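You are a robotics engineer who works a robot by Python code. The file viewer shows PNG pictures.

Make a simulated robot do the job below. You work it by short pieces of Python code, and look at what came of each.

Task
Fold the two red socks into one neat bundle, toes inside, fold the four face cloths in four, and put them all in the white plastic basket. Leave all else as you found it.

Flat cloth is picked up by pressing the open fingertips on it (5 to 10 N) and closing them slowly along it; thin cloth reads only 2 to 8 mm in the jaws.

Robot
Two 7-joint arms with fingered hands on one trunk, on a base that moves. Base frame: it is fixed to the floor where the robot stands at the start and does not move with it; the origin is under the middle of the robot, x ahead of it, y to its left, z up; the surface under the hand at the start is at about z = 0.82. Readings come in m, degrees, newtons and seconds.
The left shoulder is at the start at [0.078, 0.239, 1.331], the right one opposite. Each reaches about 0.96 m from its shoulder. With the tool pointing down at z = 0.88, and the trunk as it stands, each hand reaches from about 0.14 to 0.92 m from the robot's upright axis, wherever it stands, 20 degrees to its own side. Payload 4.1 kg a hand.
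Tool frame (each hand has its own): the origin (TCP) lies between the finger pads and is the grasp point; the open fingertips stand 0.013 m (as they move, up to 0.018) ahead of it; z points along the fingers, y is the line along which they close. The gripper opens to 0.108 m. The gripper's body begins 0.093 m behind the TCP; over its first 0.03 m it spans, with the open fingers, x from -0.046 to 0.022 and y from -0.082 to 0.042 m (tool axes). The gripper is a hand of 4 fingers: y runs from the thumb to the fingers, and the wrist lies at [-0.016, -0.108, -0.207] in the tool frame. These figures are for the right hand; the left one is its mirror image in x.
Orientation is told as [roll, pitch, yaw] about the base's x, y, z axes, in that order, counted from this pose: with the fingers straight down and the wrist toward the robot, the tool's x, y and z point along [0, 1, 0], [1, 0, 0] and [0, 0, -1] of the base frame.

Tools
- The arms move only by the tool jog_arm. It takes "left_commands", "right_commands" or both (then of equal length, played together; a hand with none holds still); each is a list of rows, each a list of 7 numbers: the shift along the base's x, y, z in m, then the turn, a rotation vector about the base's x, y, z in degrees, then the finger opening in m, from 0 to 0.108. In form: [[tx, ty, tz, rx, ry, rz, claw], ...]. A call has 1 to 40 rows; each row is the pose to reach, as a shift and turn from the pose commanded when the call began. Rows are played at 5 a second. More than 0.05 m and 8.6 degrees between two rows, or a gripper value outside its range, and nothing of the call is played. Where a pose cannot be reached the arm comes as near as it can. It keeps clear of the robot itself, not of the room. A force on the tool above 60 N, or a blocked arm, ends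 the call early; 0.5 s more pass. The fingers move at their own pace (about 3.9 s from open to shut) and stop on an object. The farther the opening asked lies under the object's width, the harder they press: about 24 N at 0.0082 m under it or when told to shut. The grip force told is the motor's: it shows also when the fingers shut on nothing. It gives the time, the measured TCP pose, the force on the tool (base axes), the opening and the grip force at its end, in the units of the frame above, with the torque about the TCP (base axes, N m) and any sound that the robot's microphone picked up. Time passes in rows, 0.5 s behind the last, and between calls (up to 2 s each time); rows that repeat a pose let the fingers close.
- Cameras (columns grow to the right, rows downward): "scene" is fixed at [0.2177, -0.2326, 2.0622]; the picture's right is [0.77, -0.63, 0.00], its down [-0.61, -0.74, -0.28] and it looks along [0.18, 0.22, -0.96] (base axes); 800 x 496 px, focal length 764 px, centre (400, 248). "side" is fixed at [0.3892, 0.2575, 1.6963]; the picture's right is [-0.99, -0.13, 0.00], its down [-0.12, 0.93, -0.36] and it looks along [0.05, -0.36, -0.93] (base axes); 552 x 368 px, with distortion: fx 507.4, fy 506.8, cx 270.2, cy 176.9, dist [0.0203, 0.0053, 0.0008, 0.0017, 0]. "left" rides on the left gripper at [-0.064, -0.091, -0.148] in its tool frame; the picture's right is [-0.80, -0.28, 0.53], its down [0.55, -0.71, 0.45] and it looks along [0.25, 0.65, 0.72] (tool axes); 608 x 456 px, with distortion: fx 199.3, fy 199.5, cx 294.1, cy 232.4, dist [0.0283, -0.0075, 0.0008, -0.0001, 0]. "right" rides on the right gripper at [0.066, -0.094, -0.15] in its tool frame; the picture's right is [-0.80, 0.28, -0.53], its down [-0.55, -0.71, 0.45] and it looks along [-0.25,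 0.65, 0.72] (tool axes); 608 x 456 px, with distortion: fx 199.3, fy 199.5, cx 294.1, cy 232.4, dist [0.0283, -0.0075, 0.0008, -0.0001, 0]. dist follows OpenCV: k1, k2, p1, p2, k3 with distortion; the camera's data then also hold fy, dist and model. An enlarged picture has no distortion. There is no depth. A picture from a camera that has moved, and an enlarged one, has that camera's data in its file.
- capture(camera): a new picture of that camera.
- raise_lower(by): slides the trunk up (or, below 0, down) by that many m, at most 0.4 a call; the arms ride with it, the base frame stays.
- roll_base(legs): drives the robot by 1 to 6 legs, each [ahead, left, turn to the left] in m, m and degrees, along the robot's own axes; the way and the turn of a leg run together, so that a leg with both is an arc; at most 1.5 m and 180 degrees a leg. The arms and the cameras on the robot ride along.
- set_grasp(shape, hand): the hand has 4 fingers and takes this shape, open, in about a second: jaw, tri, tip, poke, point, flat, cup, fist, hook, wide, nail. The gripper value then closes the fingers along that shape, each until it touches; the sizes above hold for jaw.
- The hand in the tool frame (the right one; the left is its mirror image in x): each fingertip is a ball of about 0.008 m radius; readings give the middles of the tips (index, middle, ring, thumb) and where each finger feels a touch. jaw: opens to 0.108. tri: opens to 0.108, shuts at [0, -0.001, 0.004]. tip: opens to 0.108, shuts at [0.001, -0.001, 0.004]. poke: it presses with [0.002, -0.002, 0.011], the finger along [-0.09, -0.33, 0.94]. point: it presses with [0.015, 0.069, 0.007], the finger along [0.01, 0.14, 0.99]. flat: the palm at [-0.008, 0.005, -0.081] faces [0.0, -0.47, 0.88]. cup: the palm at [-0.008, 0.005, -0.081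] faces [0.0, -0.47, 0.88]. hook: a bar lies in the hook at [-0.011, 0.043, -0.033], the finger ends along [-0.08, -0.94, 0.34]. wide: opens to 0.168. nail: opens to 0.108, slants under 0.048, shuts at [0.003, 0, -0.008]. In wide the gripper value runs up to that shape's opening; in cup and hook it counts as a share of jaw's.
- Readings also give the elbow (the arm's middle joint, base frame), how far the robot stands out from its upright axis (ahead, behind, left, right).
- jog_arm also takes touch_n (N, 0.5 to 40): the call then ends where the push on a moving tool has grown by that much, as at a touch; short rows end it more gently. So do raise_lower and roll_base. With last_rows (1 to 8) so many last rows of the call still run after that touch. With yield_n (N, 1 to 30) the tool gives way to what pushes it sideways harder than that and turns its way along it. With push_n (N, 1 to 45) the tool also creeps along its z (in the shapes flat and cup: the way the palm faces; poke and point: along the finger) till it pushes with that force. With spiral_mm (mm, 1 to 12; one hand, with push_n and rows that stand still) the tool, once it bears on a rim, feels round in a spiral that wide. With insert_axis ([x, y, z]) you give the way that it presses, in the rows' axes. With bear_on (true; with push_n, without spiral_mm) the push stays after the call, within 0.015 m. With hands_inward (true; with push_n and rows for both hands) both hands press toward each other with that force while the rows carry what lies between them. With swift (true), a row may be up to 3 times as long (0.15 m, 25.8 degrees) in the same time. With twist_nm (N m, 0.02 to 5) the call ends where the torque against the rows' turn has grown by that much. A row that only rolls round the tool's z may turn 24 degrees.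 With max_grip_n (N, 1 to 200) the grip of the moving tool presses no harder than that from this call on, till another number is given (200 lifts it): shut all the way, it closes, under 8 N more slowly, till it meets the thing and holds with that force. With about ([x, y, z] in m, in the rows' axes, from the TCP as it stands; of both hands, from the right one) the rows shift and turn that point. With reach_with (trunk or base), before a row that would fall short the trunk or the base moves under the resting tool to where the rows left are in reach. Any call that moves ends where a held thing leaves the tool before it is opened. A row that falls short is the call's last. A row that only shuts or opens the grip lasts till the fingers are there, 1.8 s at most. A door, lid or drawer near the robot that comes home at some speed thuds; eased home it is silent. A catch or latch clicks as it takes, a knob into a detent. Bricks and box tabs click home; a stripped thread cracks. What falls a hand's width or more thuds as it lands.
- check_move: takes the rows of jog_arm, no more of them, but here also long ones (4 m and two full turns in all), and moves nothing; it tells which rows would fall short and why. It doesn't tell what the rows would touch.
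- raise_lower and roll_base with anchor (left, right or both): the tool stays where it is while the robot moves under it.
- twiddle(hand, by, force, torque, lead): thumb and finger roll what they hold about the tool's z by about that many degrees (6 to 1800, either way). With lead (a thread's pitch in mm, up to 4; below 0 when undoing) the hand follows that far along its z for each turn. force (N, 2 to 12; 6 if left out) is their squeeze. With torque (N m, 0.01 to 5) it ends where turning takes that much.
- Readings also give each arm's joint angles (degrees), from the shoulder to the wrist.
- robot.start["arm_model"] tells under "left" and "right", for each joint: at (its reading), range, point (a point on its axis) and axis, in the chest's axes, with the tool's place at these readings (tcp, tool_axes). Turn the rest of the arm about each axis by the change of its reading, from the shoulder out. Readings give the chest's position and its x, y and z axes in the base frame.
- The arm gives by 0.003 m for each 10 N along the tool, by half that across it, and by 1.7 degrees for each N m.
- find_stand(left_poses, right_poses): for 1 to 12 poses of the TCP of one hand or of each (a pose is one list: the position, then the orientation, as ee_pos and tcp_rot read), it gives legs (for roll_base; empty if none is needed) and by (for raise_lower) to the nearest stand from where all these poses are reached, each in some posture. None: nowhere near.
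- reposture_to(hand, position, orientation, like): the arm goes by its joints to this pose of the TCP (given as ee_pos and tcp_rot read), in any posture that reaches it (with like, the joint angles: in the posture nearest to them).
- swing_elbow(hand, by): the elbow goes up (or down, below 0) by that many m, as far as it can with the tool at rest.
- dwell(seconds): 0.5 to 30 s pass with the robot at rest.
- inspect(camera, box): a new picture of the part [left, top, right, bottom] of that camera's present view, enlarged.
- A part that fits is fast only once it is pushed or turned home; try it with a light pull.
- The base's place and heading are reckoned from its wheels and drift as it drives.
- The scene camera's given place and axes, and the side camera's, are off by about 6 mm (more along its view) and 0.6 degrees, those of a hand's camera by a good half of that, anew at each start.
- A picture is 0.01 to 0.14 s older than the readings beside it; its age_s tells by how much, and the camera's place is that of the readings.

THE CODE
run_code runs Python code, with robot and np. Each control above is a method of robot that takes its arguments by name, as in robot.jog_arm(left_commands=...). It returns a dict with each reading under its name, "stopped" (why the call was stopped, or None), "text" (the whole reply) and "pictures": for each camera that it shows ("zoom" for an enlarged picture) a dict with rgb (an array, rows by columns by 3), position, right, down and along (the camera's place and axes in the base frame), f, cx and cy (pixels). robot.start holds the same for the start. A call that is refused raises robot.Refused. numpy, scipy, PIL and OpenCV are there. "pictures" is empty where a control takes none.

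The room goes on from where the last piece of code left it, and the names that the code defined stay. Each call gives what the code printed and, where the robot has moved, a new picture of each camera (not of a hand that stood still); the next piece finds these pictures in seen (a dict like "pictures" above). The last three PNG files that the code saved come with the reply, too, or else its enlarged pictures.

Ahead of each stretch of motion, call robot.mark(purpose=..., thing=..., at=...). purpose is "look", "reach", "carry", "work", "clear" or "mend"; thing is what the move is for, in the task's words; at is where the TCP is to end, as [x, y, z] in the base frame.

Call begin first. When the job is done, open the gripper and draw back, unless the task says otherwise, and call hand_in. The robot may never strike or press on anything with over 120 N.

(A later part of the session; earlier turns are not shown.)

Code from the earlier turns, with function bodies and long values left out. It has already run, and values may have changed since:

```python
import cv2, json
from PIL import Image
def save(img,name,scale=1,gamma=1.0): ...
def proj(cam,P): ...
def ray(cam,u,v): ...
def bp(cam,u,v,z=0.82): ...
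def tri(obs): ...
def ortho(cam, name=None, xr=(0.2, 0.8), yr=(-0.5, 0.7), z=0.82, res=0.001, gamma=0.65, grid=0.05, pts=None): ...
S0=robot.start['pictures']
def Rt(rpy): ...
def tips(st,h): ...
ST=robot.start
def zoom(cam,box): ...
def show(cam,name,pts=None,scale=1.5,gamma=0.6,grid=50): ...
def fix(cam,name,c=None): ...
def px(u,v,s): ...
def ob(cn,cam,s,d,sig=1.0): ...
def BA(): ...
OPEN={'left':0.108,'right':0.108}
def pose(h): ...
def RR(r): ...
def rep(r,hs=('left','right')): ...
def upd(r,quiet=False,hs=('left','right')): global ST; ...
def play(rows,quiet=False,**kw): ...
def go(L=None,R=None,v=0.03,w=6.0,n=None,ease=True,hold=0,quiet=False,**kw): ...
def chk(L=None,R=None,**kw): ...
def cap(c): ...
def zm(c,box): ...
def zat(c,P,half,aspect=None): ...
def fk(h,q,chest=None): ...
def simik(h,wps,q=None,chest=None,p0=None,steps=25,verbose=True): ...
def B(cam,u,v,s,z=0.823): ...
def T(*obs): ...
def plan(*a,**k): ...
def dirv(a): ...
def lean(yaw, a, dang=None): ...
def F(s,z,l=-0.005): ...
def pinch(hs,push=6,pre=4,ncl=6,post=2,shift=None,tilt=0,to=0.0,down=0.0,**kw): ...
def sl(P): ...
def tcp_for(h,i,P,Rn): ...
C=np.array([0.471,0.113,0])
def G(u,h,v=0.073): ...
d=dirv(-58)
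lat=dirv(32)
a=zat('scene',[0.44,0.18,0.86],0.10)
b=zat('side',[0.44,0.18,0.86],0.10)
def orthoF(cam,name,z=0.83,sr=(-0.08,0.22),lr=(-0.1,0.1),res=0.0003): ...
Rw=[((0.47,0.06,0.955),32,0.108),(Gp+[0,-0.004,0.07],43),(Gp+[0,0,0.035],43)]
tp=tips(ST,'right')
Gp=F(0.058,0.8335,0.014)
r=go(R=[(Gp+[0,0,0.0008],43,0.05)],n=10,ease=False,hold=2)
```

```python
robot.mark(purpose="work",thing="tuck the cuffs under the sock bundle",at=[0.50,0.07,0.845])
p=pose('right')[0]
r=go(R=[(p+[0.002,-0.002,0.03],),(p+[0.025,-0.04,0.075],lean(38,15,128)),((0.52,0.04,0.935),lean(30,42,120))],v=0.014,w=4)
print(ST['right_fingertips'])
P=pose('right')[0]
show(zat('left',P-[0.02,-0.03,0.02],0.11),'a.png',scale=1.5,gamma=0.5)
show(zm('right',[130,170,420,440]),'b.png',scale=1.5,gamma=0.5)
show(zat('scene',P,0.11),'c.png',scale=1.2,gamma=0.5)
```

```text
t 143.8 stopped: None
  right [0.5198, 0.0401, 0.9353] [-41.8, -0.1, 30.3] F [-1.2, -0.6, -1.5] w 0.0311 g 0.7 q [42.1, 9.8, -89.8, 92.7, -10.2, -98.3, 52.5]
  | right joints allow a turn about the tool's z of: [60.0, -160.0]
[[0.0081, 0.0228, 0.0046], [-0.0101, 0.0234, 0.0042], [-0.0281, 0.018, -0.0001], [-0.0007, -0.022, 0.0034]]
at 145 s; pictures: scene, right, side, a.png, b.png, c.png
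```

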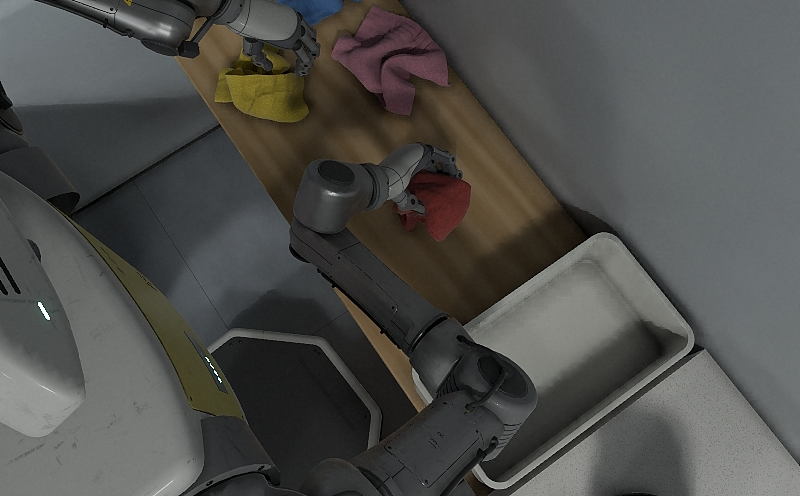

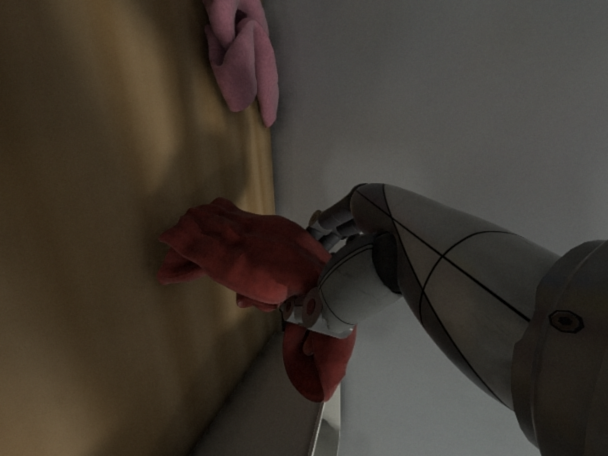

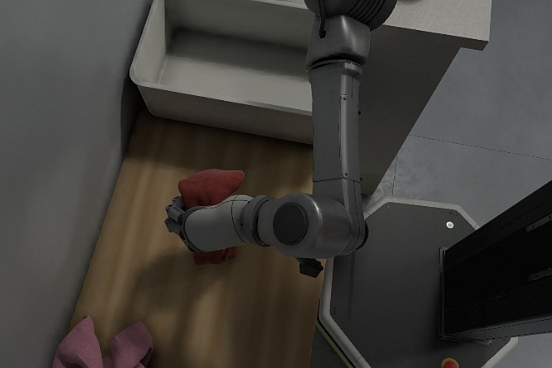

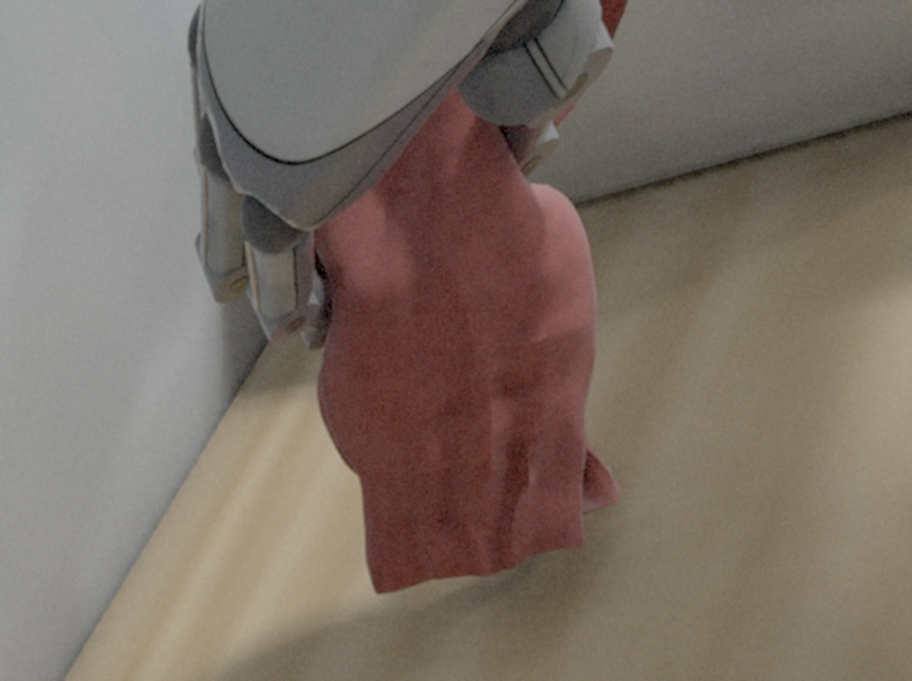

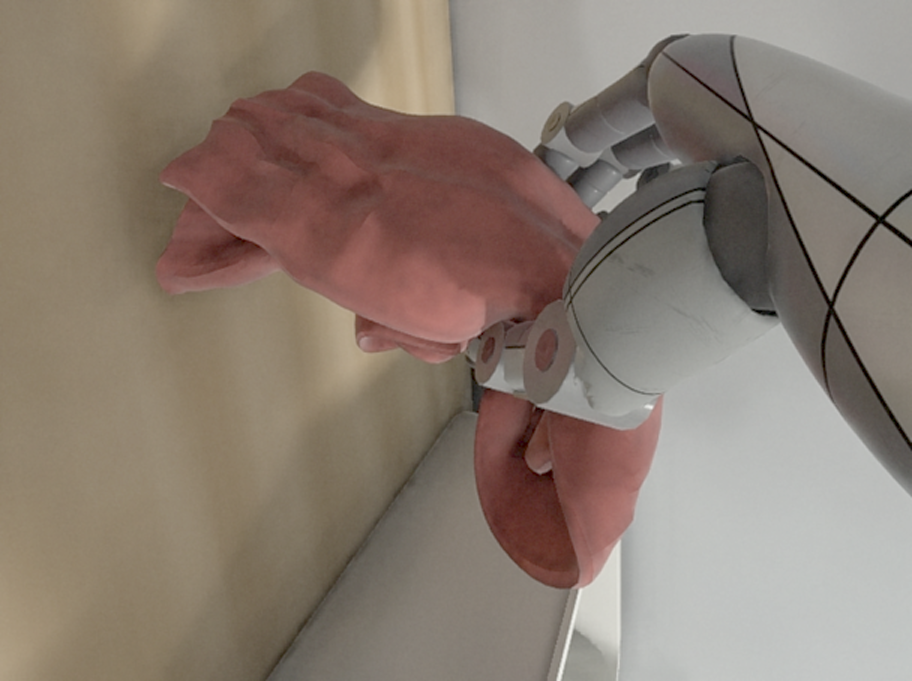

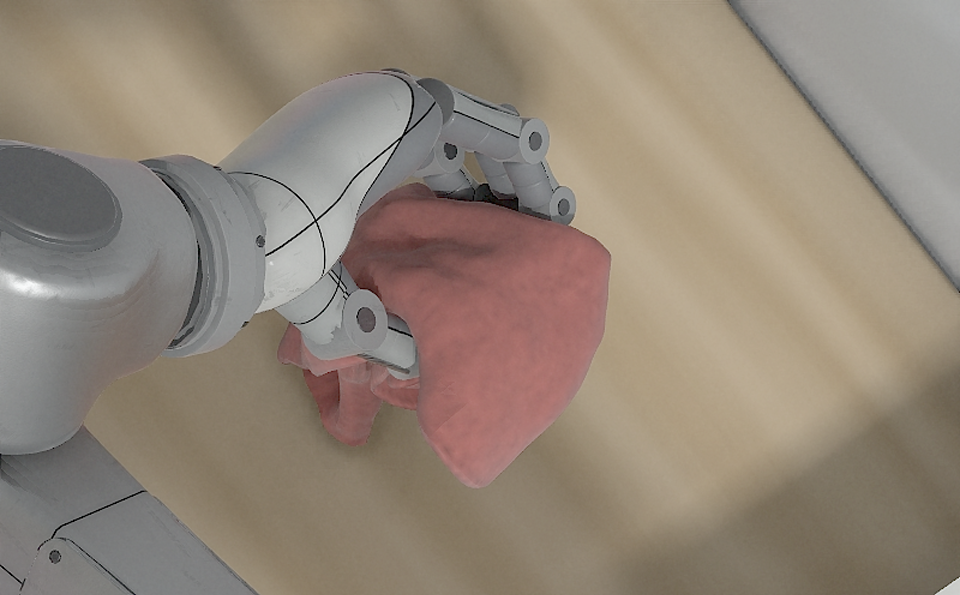

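```python
P=pose('right')[0]
a=zat('left',P-[0.02,-0.03,0.02],0.11); b=zm('right',[130,170,420,440]); c=zat('scene',P,0.11)
e_=dirv(120); f_=dirv(30)
def loc(Q): return np.array([(Q-P)@e_,(Q-P)@f_,Q[2]]).round(4)
for n,o in [('Acorner',[(a,583,545,1.5),(b,163,182,1.5),(c,278,355,1.2)]),('Bcorner',[(a,620,500,1.5),(b,160,275,1.5),(c,352,445,1.2)]),('Afar',[(a,377,592,1.5),(b,300,76,1.5)]),('lump',[(b,358,342,1.5),(c,378,385,1.2)]),('spine',[(b,585,586,1.5),(c,478,487,1.2)])]:
    Q,e=T(*o); print(n,loc(Q),e)
```

```text
Acorner [ 0.0711 -0.0211  0.8495] 6.6
Bcorner [ 0.0349 -0.0374  0.8286] 3.9
Afar [0.057  0.0448 0.8512] 4.9
lump [ 0.0256 -0.0387  0.9083] 4.6
spine [-0.026  -0.0753  0.9706] 9.3
at 145 s; pictures: 279_zoom.png, 280_zoom.png, 282_zoom.png
```

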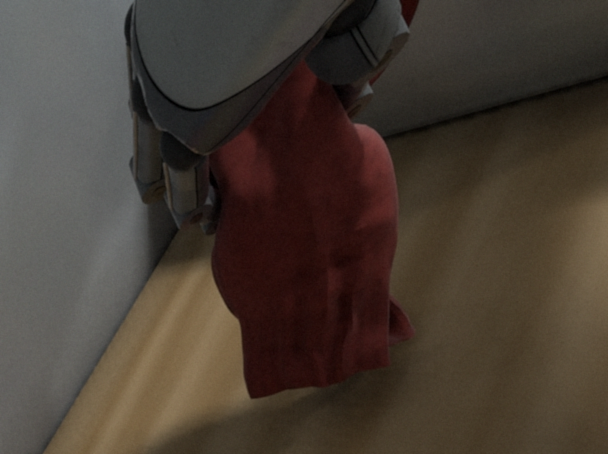

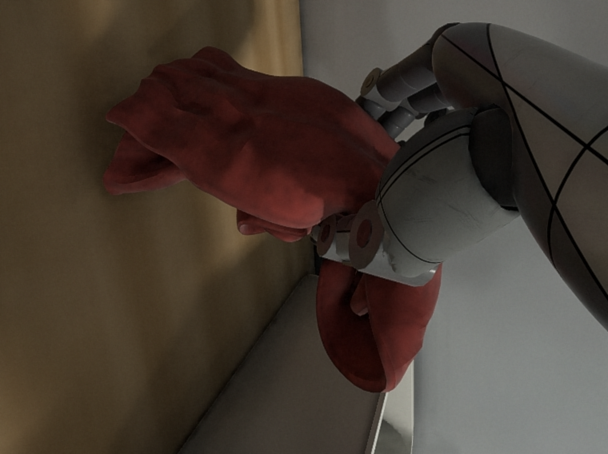

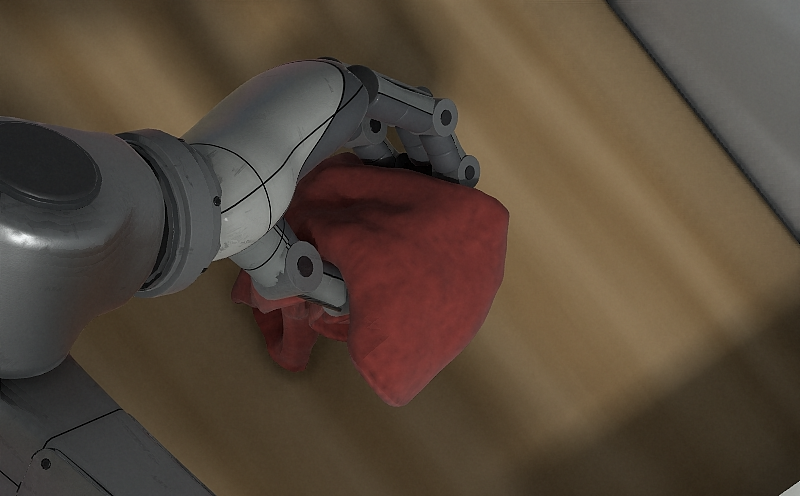

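```python
P0=pose('right')[0].copy()
def E(e,z): return np.r_[(P0+e*e_)[:2],z]
r=go(R=[(E(0.008,0.917),lean(30,48,120)),(E(0.03,0.899),lean(30,48,120)),(E(0.065,0.882),lean(30,46,120))],v=0.009,w=3)
P=pose('right')[0]
show(zat('left',P-[0.02,-0.03,0.02],0.10),'a.png',scale=1.5,gamma=0.5)
show(zm('right',[130,170,420,440]),'b.png',scale=1.5,gamma=0.5)
show(zat('scene',P,0.10),'c.png',scale=1.2,gamma=0.5)
```

```text
t 148.1 stopped: None
  right [0.4869, 0.096, 0.8821] [-46.1, 0.2, 29.7] F [-0.3, -0.2, -0.1] w 0.0311 g 0.5 q [39.6, -2.3, -96.0, 75.0, -12.1, -97.3, 56.7]
  | right joints allow a turn about the tool's z of: [20.0, -130.0]
at 148 s; pictures: scene, right, side, a.png, b.png, c.png
```

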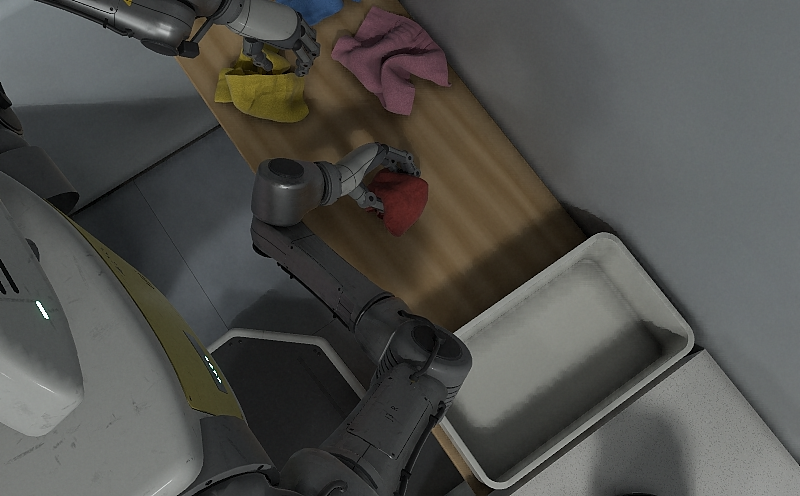

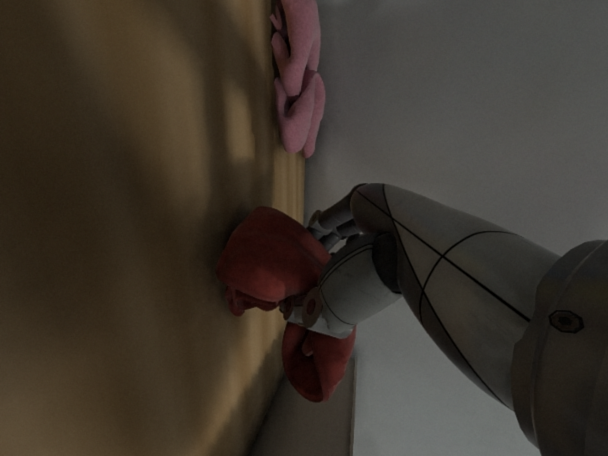

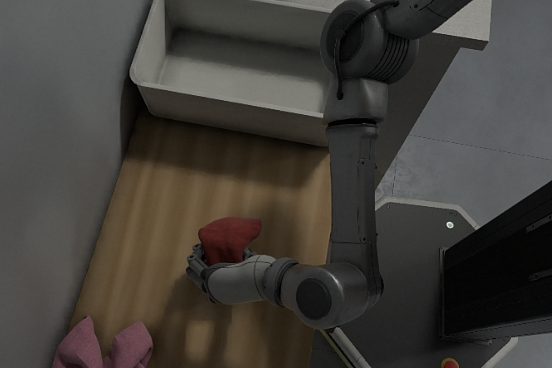

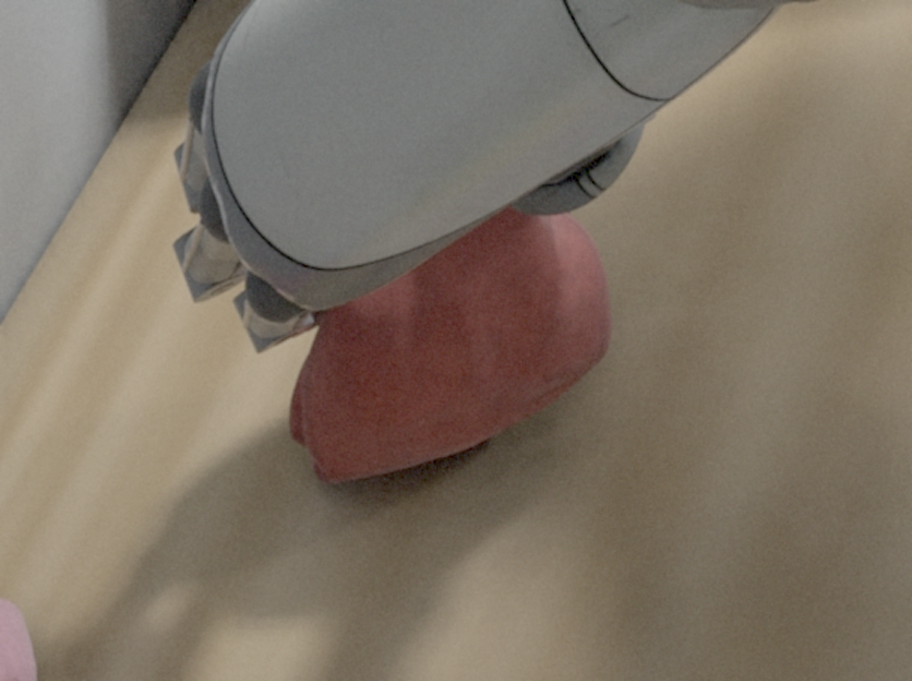

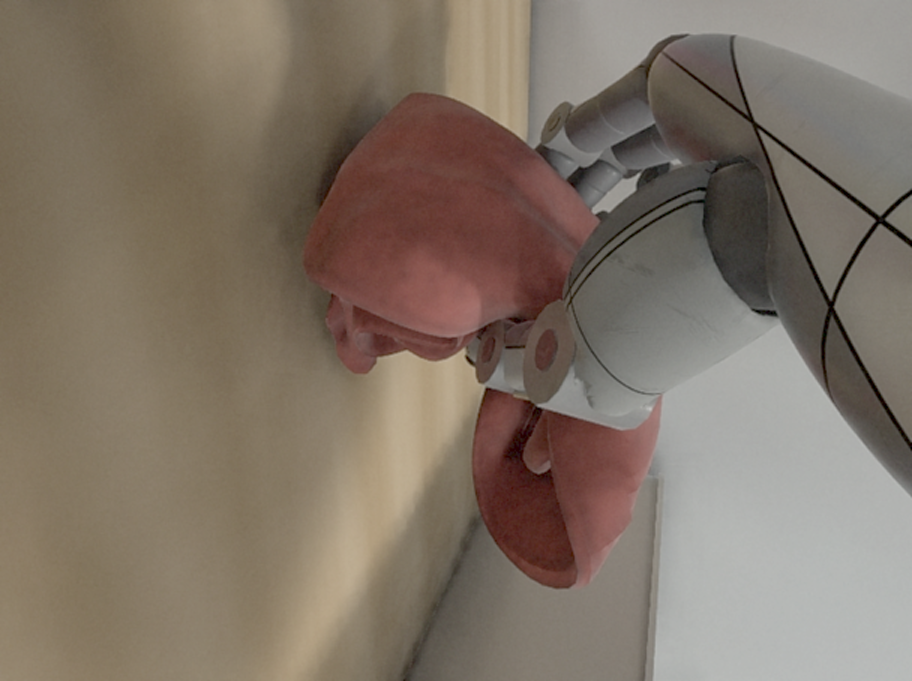

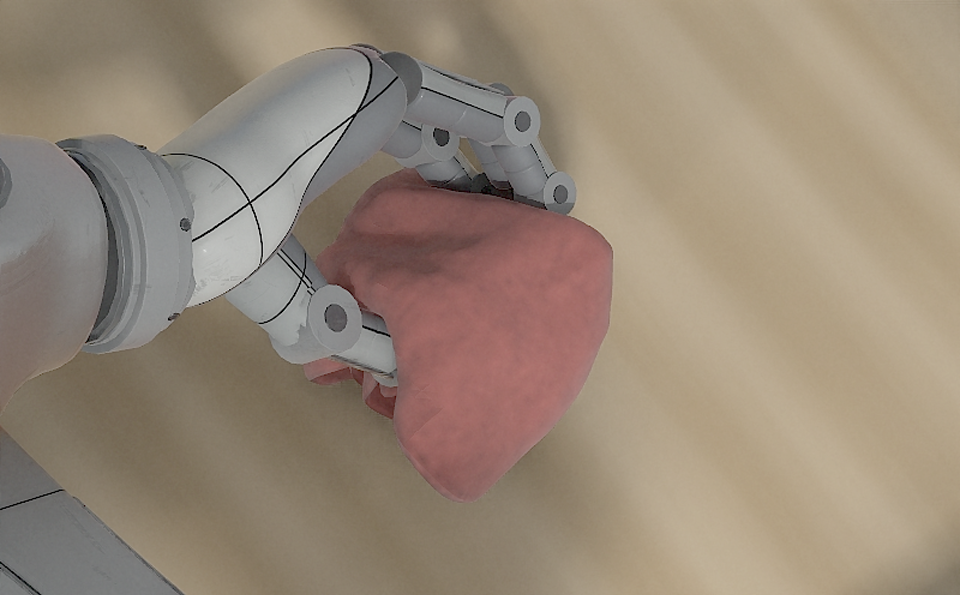

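```python
r=go(R=[(E(0.095,0.864),lean(29,37,120)),(E(0.112,0.850),lean(27,17,118)),(E(0.116,0.841),25)],v=0.009,w=4)
P=pose('right')[0]
show(zat('left',P,0.10),'a.png',scale=1.5,gamma=0.5)
show(zm('right',[130,170,420,440]),'b.png',scale=1.5,gamma=0.5)
show(zat('scene',P,0.10),'c.png',scale=1.2,gamma=0.5)
```

```text
t 151.7 stopped: None
  right [0.4619, 0.1405, 0.8415] [0.0, -0.2, 25.0] F [0.6, -0.5, 1.8] w 0.0311 g 0.5 q [36.0, 9.7, -88.0, 87.4, -2.0, -66.1, 78.3]
  | right joints allow a turn about the tool's z of: [40.0, -140.0]
at 152 s; pictures: scene, right, side, a.png, b.png, c.png
```

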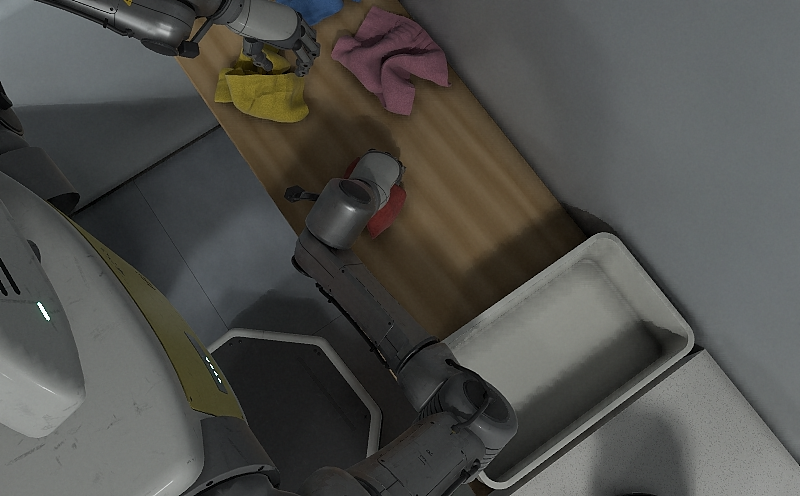

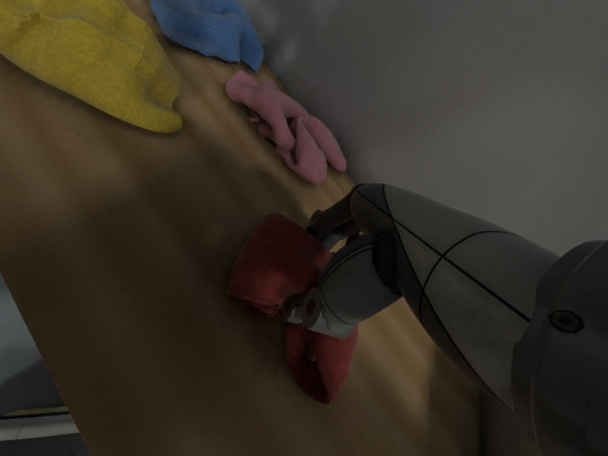

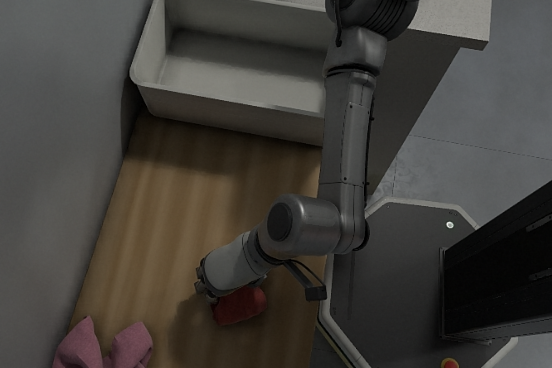

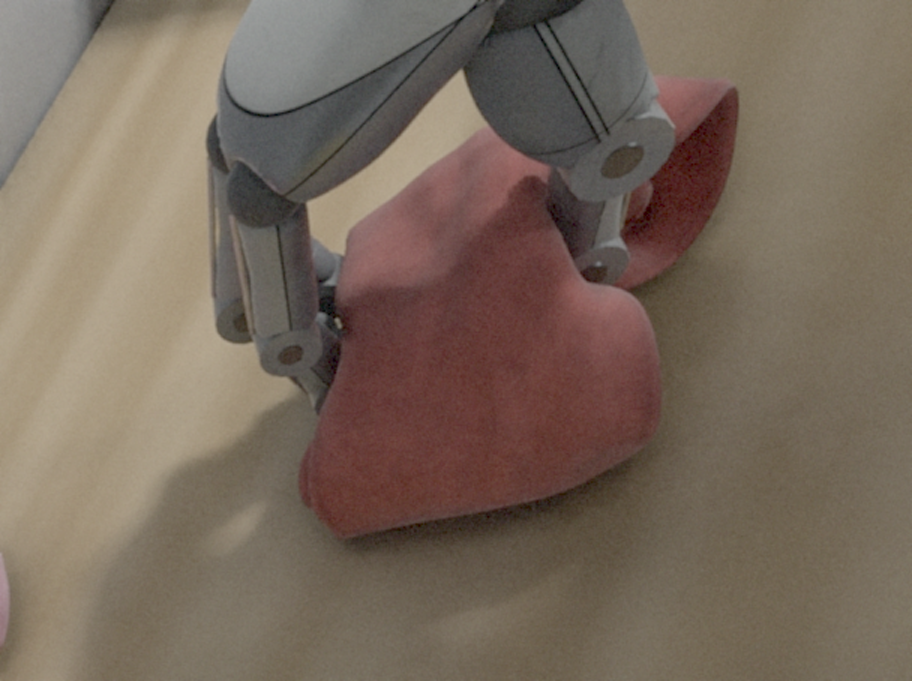

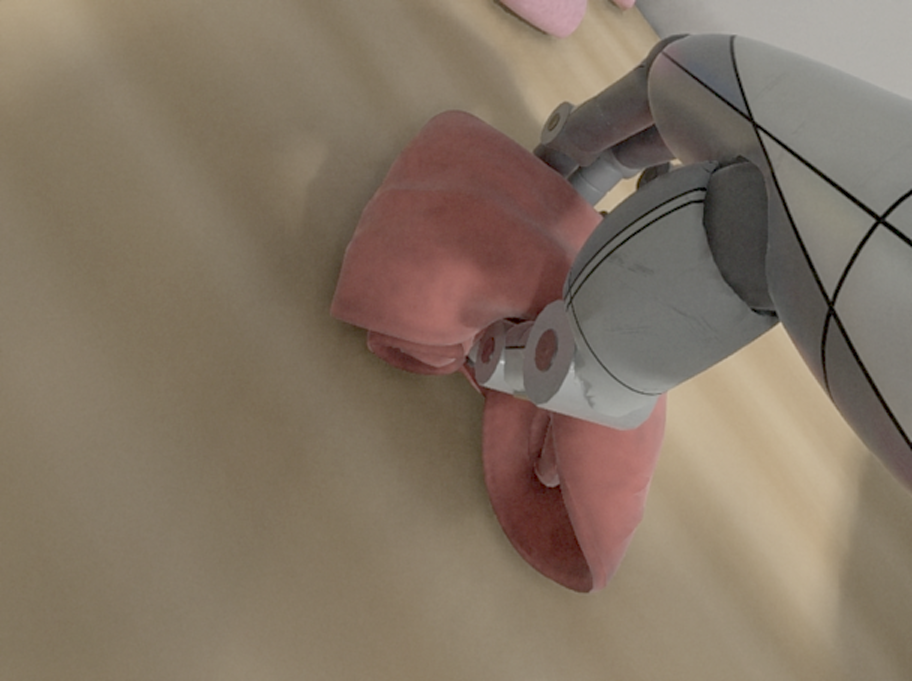

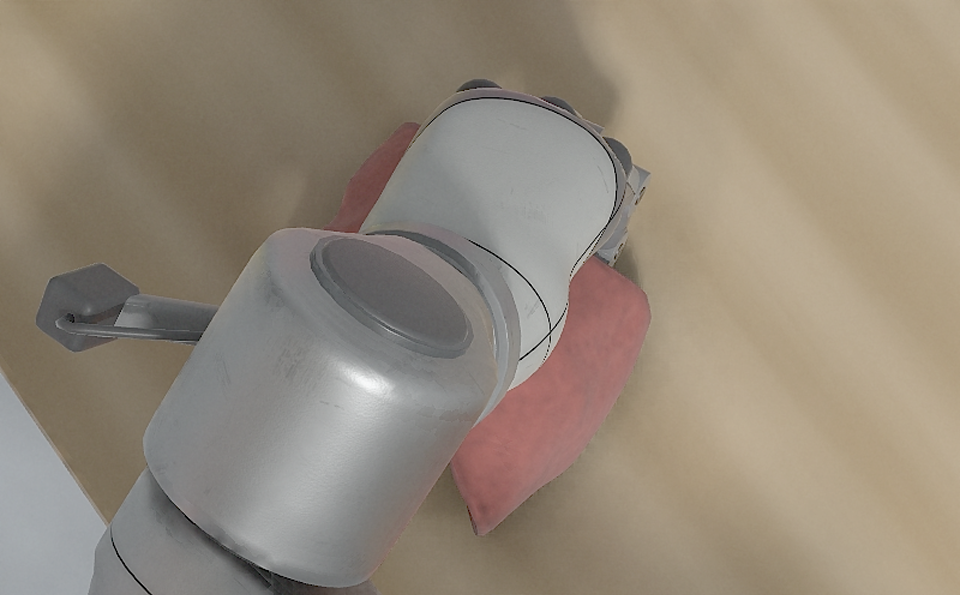

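```python
Zb1=zm('scene',[400,210,720,496]); Zb2=zm('side',[110,0,390,187])
i1=ortho(Zb1,None,xr=(0.26,0.74),yr=(-0.42,-0.08),res=0.0006,z=0.95,grid=0.02)
i2=ortho(Zb2,None,xr=(0.26,0.74),yr=(-0.42,-0.08),res=0.0006,z=0.95,grid=0.02)
i3=ortho(Zb1,None,xr=(0.26,0.74),yr=(-0.42,-0.08),res=0.0006,z=0.824,grid=0.02,gamma=1.0)
Image.fromarray(np.hstack([i1,i2,i3])).save('a.png')
```

```text
at 152 s; pictures: a.png
```

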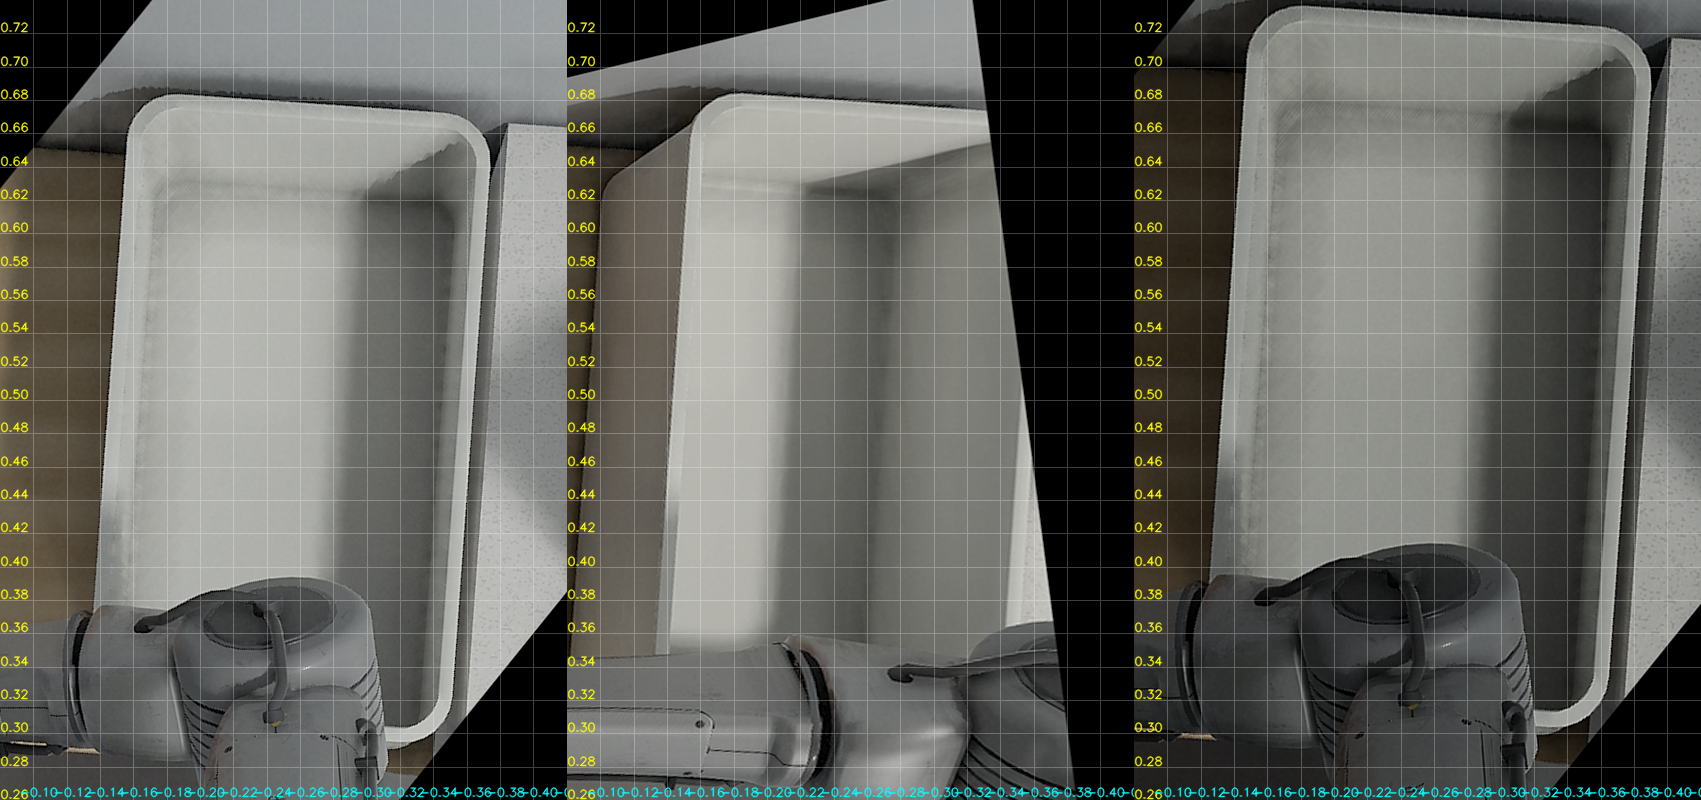

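```python
Rw=[((0.47,0.125,0.90),22),((0.52,0.02,0.99),10),((0.565,-0.13,1.015),0),((0.58,-0.25,1.0),-4),((0.582,-0.275,0.93),-4),((0.583,-0.272,0.875),-4)]
simik('right',Rw)
chk(R=Rw,v=0.025)
show(zm('left',[330,0,608,208]),'a.png',scale=1.5)
```

```text
right [0.47  0.125 0.9  ] err 0.000 q [ 38.  13. -84.  97.   2. -75.  77.] elbow [ 0.32  -0.264  1.118] wrist [0.376 0.069 1.107]
right [0.52 0.02 0.99] err 0.000 q [ 40.  25. -73. 114.   8. -88.  78.] elbow [ 0.336 -0.34   1.15 ] wrist [ 0.416 -0.015  1.197]
right [ 0.565 -0.13   1.015] err 0.000 q [ 36.  42. -64. 120.  14. -84.  78.] elbow [ 0.305 -0.448  1.189] wrist [ 0.457 -0.146  1.222]
right [ 0.58 -0.25  1.  ] err 0.000 q [ 30.  55. -58. 118.  17. -71.  75.] elbow [ 0.253 -0.519  1.224] wrist [ 0.471 -0.259  1.207]
right [ 0.582 -0.275  0.93 ] err 0.000 q [ 25.  53. -60. 108.  12. -61.  75.] elbow [ 0.232 -0.514  1.201] wrist [ 0.473 -0.284  1.137]
right [ 0.583 -0.272  0.875] err 0.000 q [ 23.  48. -61. 100.   7. -56.  76.] elbow [ 0.227 -0.494  1.174] wrist [ 0.474 -0.281  1.082]
27 rows
every row is in reach
right fingertips at the last pose, as now bent (base frame): [[0.607, -0.265, 0.87], [0.605, -0.283, 0.87], [0.599, -0.301, 0.874], [0.561, -0.271, 0.871]]
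at 152 s; pictures: scene, side, a.png
```

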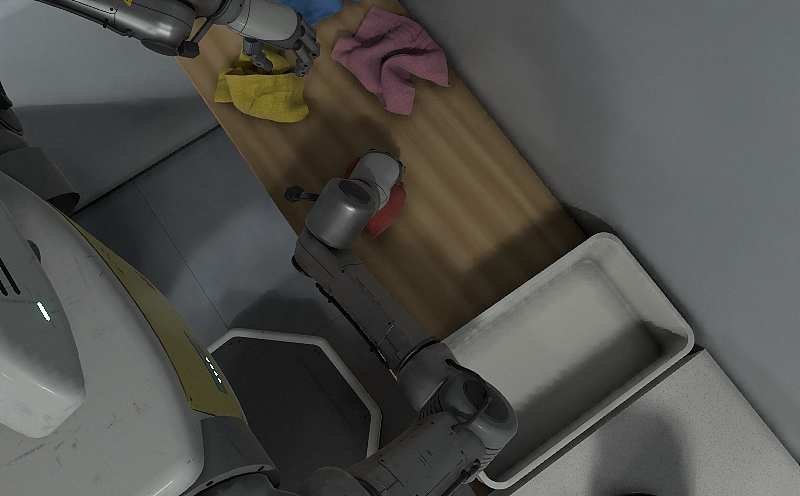

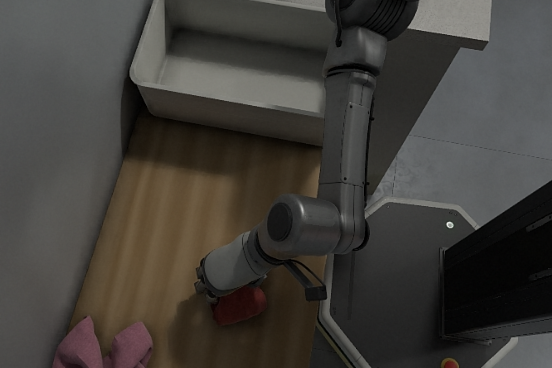

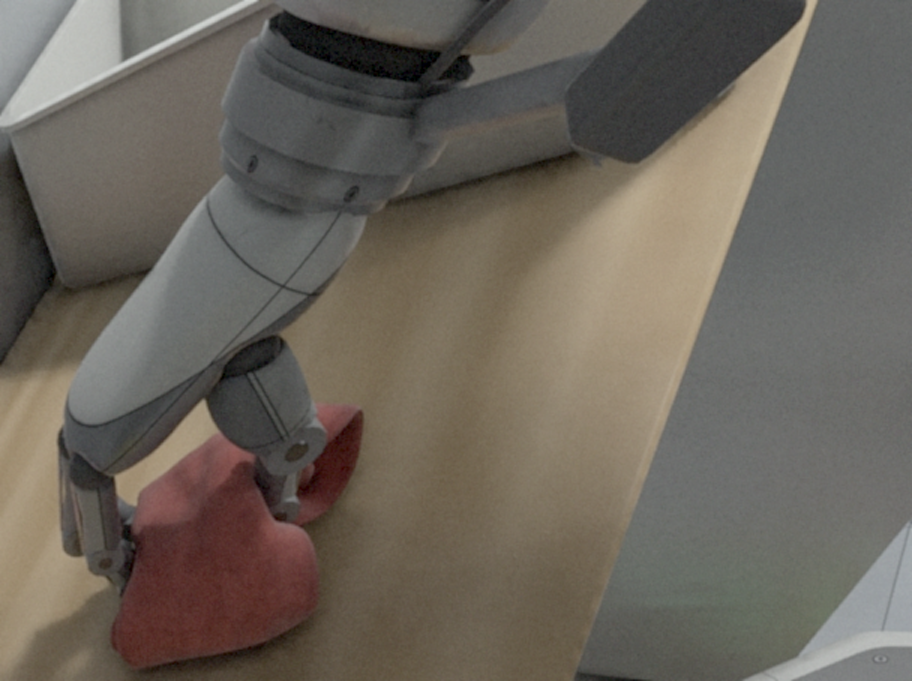

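```python
def handcam(h,pos,rpy):
    c0=S0[h]; R_0=Rt(robot.start[h+'_tcp_rot']); p_0=np.array(robot.start[h+'_ee_pos']); R1=Rt(rpy); M=R1@R_0.T
    o={k:v for k,v in c0.items() if k!='rgb'}; o['position']=np.array(pos)+M@(c0['position']-p_0)
    for k in('right','down','along'): o[k]=M@c0[k]
    return fix(o,h)
hc=handcam('left',[0.373,0.2481,0.8739],[0.2,-22.0,-58.4])
for uv in [(321,13),(345,75),(360,0),(385,45),(440,15)]:
    dd=ray(hc,*uv); print(uv,hc['position']+dd*(-0.54-hc['position'][1])/dd[1])
robot.mark(purpose="carry",thing="sock bundle",at=[0.583,-0.25,0.845])
r=go(R=[((0.468,0.13,0.89),23),((0.51,0.04,0.985),12),((0.555,-0.10,1.03),2)],v=0.022)
print(ST['right_elbow'])
P=pose('right')[0]
show(zat('left',P,0.12),'a.png',scale=1.5,gamma=0.5)
show(zm('right',[130,170,420,440]),'b.png',scale=1.5,gamma=0.5)
```

```text
(321, 13) [ 0.4555 -0.54    1.1237]
(345, 75) [ 0.4693 -0.54    0.9492]
(360, 0) [ 0.3539 -0.54    1.0712]
(385, 45) [ 0.3367 -0.54    0.9406]
(440, 15) [ 0.2053 -0.54    0.911 ]
t 155.7 stopped: None
  right [0.5553, -0.1001, 1.0293] [-0.1, 0.1, 2.1] F [0.3, 0.3, 0.2] w 0.0311 g 0.7 q [37.5, 38.8, -64.3, 122.5, 14.0, -88.4, 77.2]
  | right joints allow a turn about the tool's z of: [80.0, -260.0]
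[0.317, -0.431, 1.183]
at 157 s; pictures: scene, right, side, a.png, b.png
```

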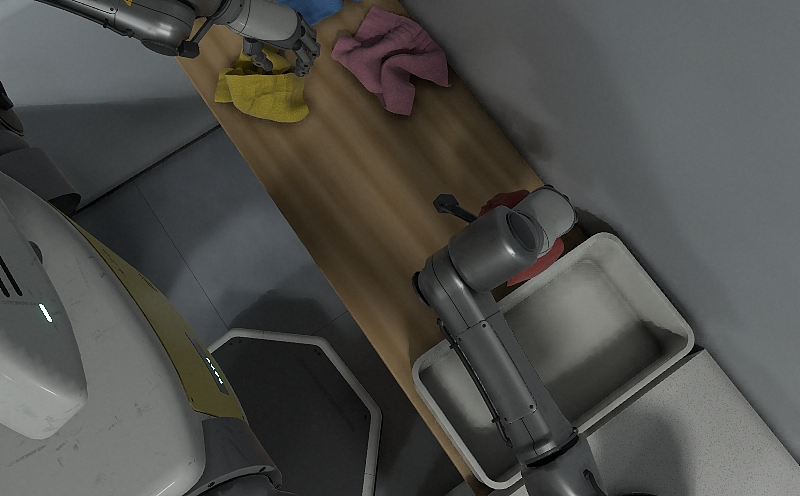

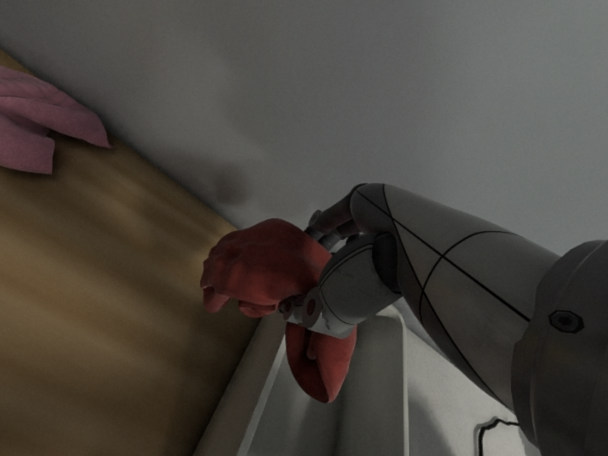

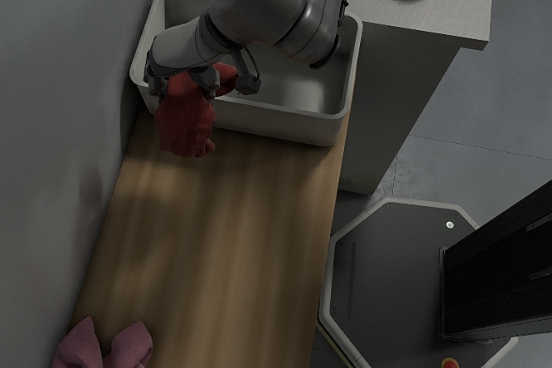

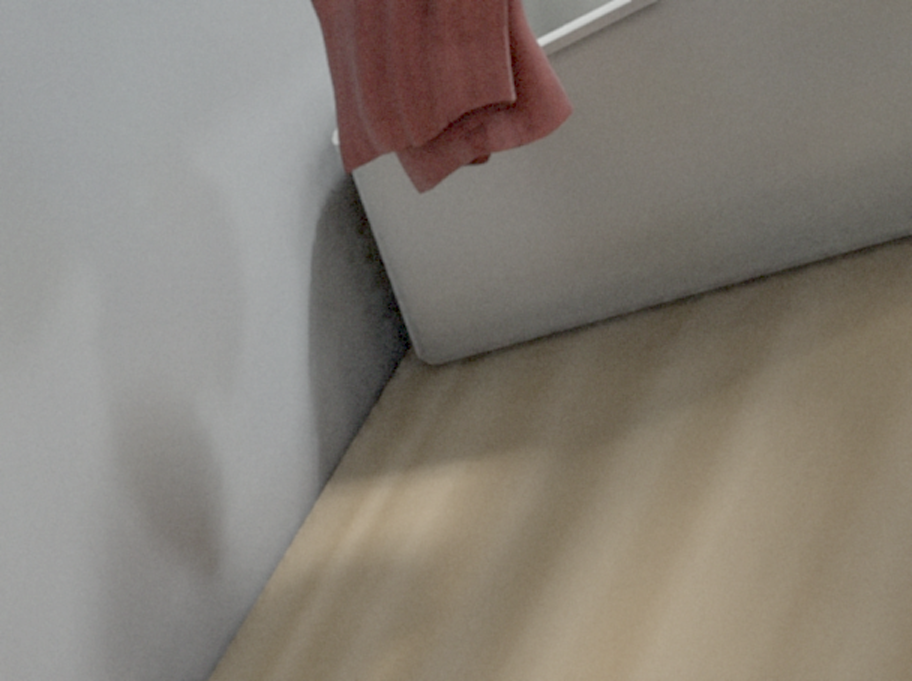

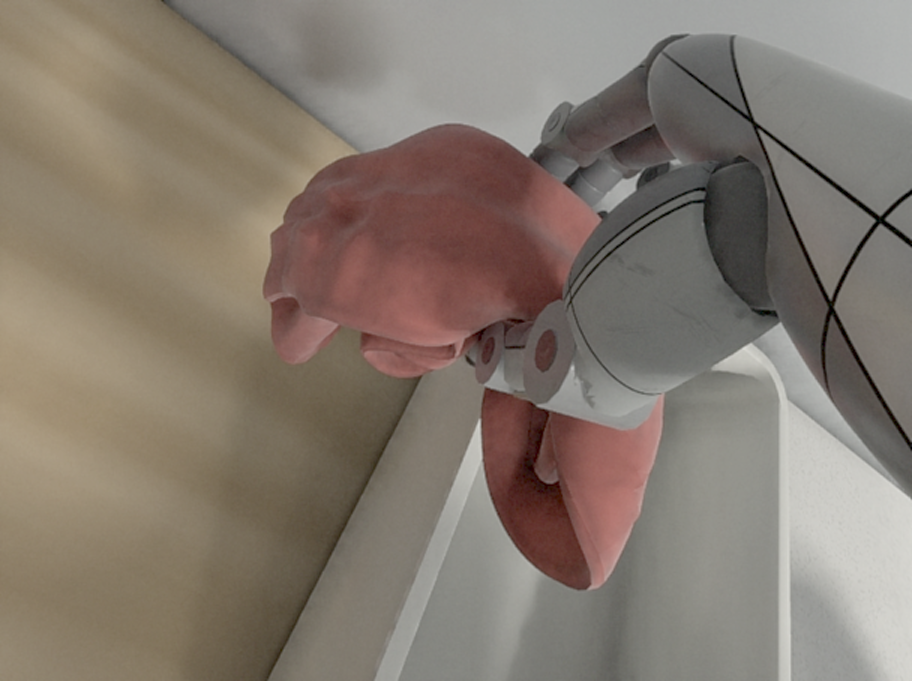

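```python
P=pose('right')[0]
a=zat('left',P,0.12); b=zm('right',[130,170,420,440]); c=zat('side',P+[0,0.02,-0.02],0.08)
show(c,'a.png',scale=1.8,gamma=0.5)
for n,o in [('Acorner',[(a,514,100,1.5),(b,266,298,1.5)]),('Bcorner',[(a,572,112,1.5),(b,290,362,1.5)])]:
    Q,e=T(*o); print(n,Q-P,e)
for uv in [(346,172),(420,191)]:
    dd=ray(a,*px(*uv,1.5)); print(a['position']+dd*(P[1]+0.06-a['position'][1])/dd[1]-P)
```

```text
Acorner [-0.0268  0.0633 -0.0616] 0.7
Bcorner [-0.0366  0.0412 -0.0812] 0.4
[ 0.0444  0.06   -0.0591]
[ 0.0171  0.06   -0.0765]
at 157 s; pictures: a.png
```

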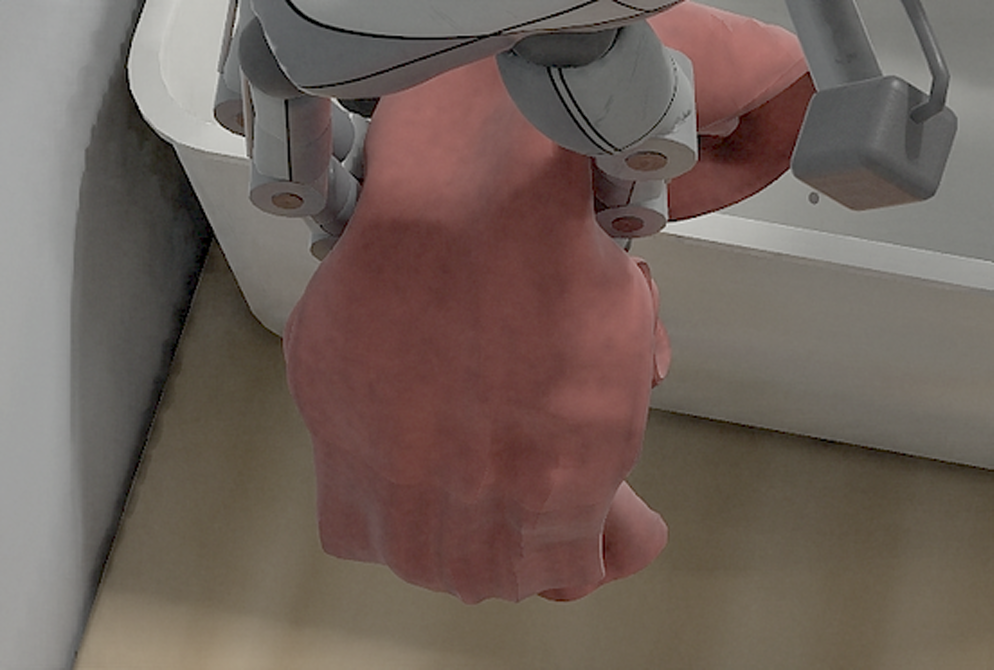

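```python
Rw=[((0.572,-0.19,1.055),lean(-1,8,89)),((0.582,-0.283,1.025),lean(-4,20,86)),((0.582,-0.288,0.93),lean(-4,28,86))]
simik('right',Rw)
r=go(R=Rw,v=0.02); print(ST['right_elbow'])
r=go(R=[((0.583,-0.280,0.905),lean(-4,28,86)),((0.584,-0.256,0.879),lean(-4,21,86))],v=0.008,w=3)
P=pose('right')[0]
show(zat('scene',P,0.10),'a.png',scale=1.3,gamma=0.5)
show(zm('right',[130,170,420,440]),'b.png',scale=1.5,gamma=0.5)
```

```text
right [ 0.572 -0.19   1.055] err 0.000 q [ 39.  48. -61. 124.  18. -91.  73.] elbow [ 0.31  -0.476  1.222] wrist [ 0.464 -0.175  1.262]
right [ 0.582 -0.283  1.025] err 0.000 q [ 37.  53. -65. 119.  15. -90.  69.] elbow [ 0.292 -0.504  1.238] wrist [ 0.478 -0.22   1.225]
right [ 0.582 -0.288  0.93 ] err 0.000 q [ 35.  46. -73. 104.   5. -87.  70.] elbow [ 0.292 -0.469  1.196] wrist [ 0.48  -0.198  1.12 ]
t 160.8 stopped: None
  right [0.5819, -0.2883, 0.9299] [-28.1, -0.1, -4.1] F [0.9, -0.3, 0.3] w 0.0311 g 0.6 q [34.8, 45.8, -72.8, 104.9, 4.0, -87.7, 70.3]
  | right joints allow a turn about the tool's z of: [150.0, -250.0]
[0.29, -0.472, 1.194]
t 163.3 stopped: None
  right [0.5841, -0.2559, 0.8793] [-21.1, 0.1, -4.2] F [-1.2, -1.1, -0.9] w 0.0311 g 0.8 q [32.6, 41.7, -73.1, 98.2, 2.5, -79.1, 74.8]
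  | right joints allow a turn about the tool's z of: [140.0, -240.0]
at 165 s; pictures: scene, right, side, a.png, b.png
```

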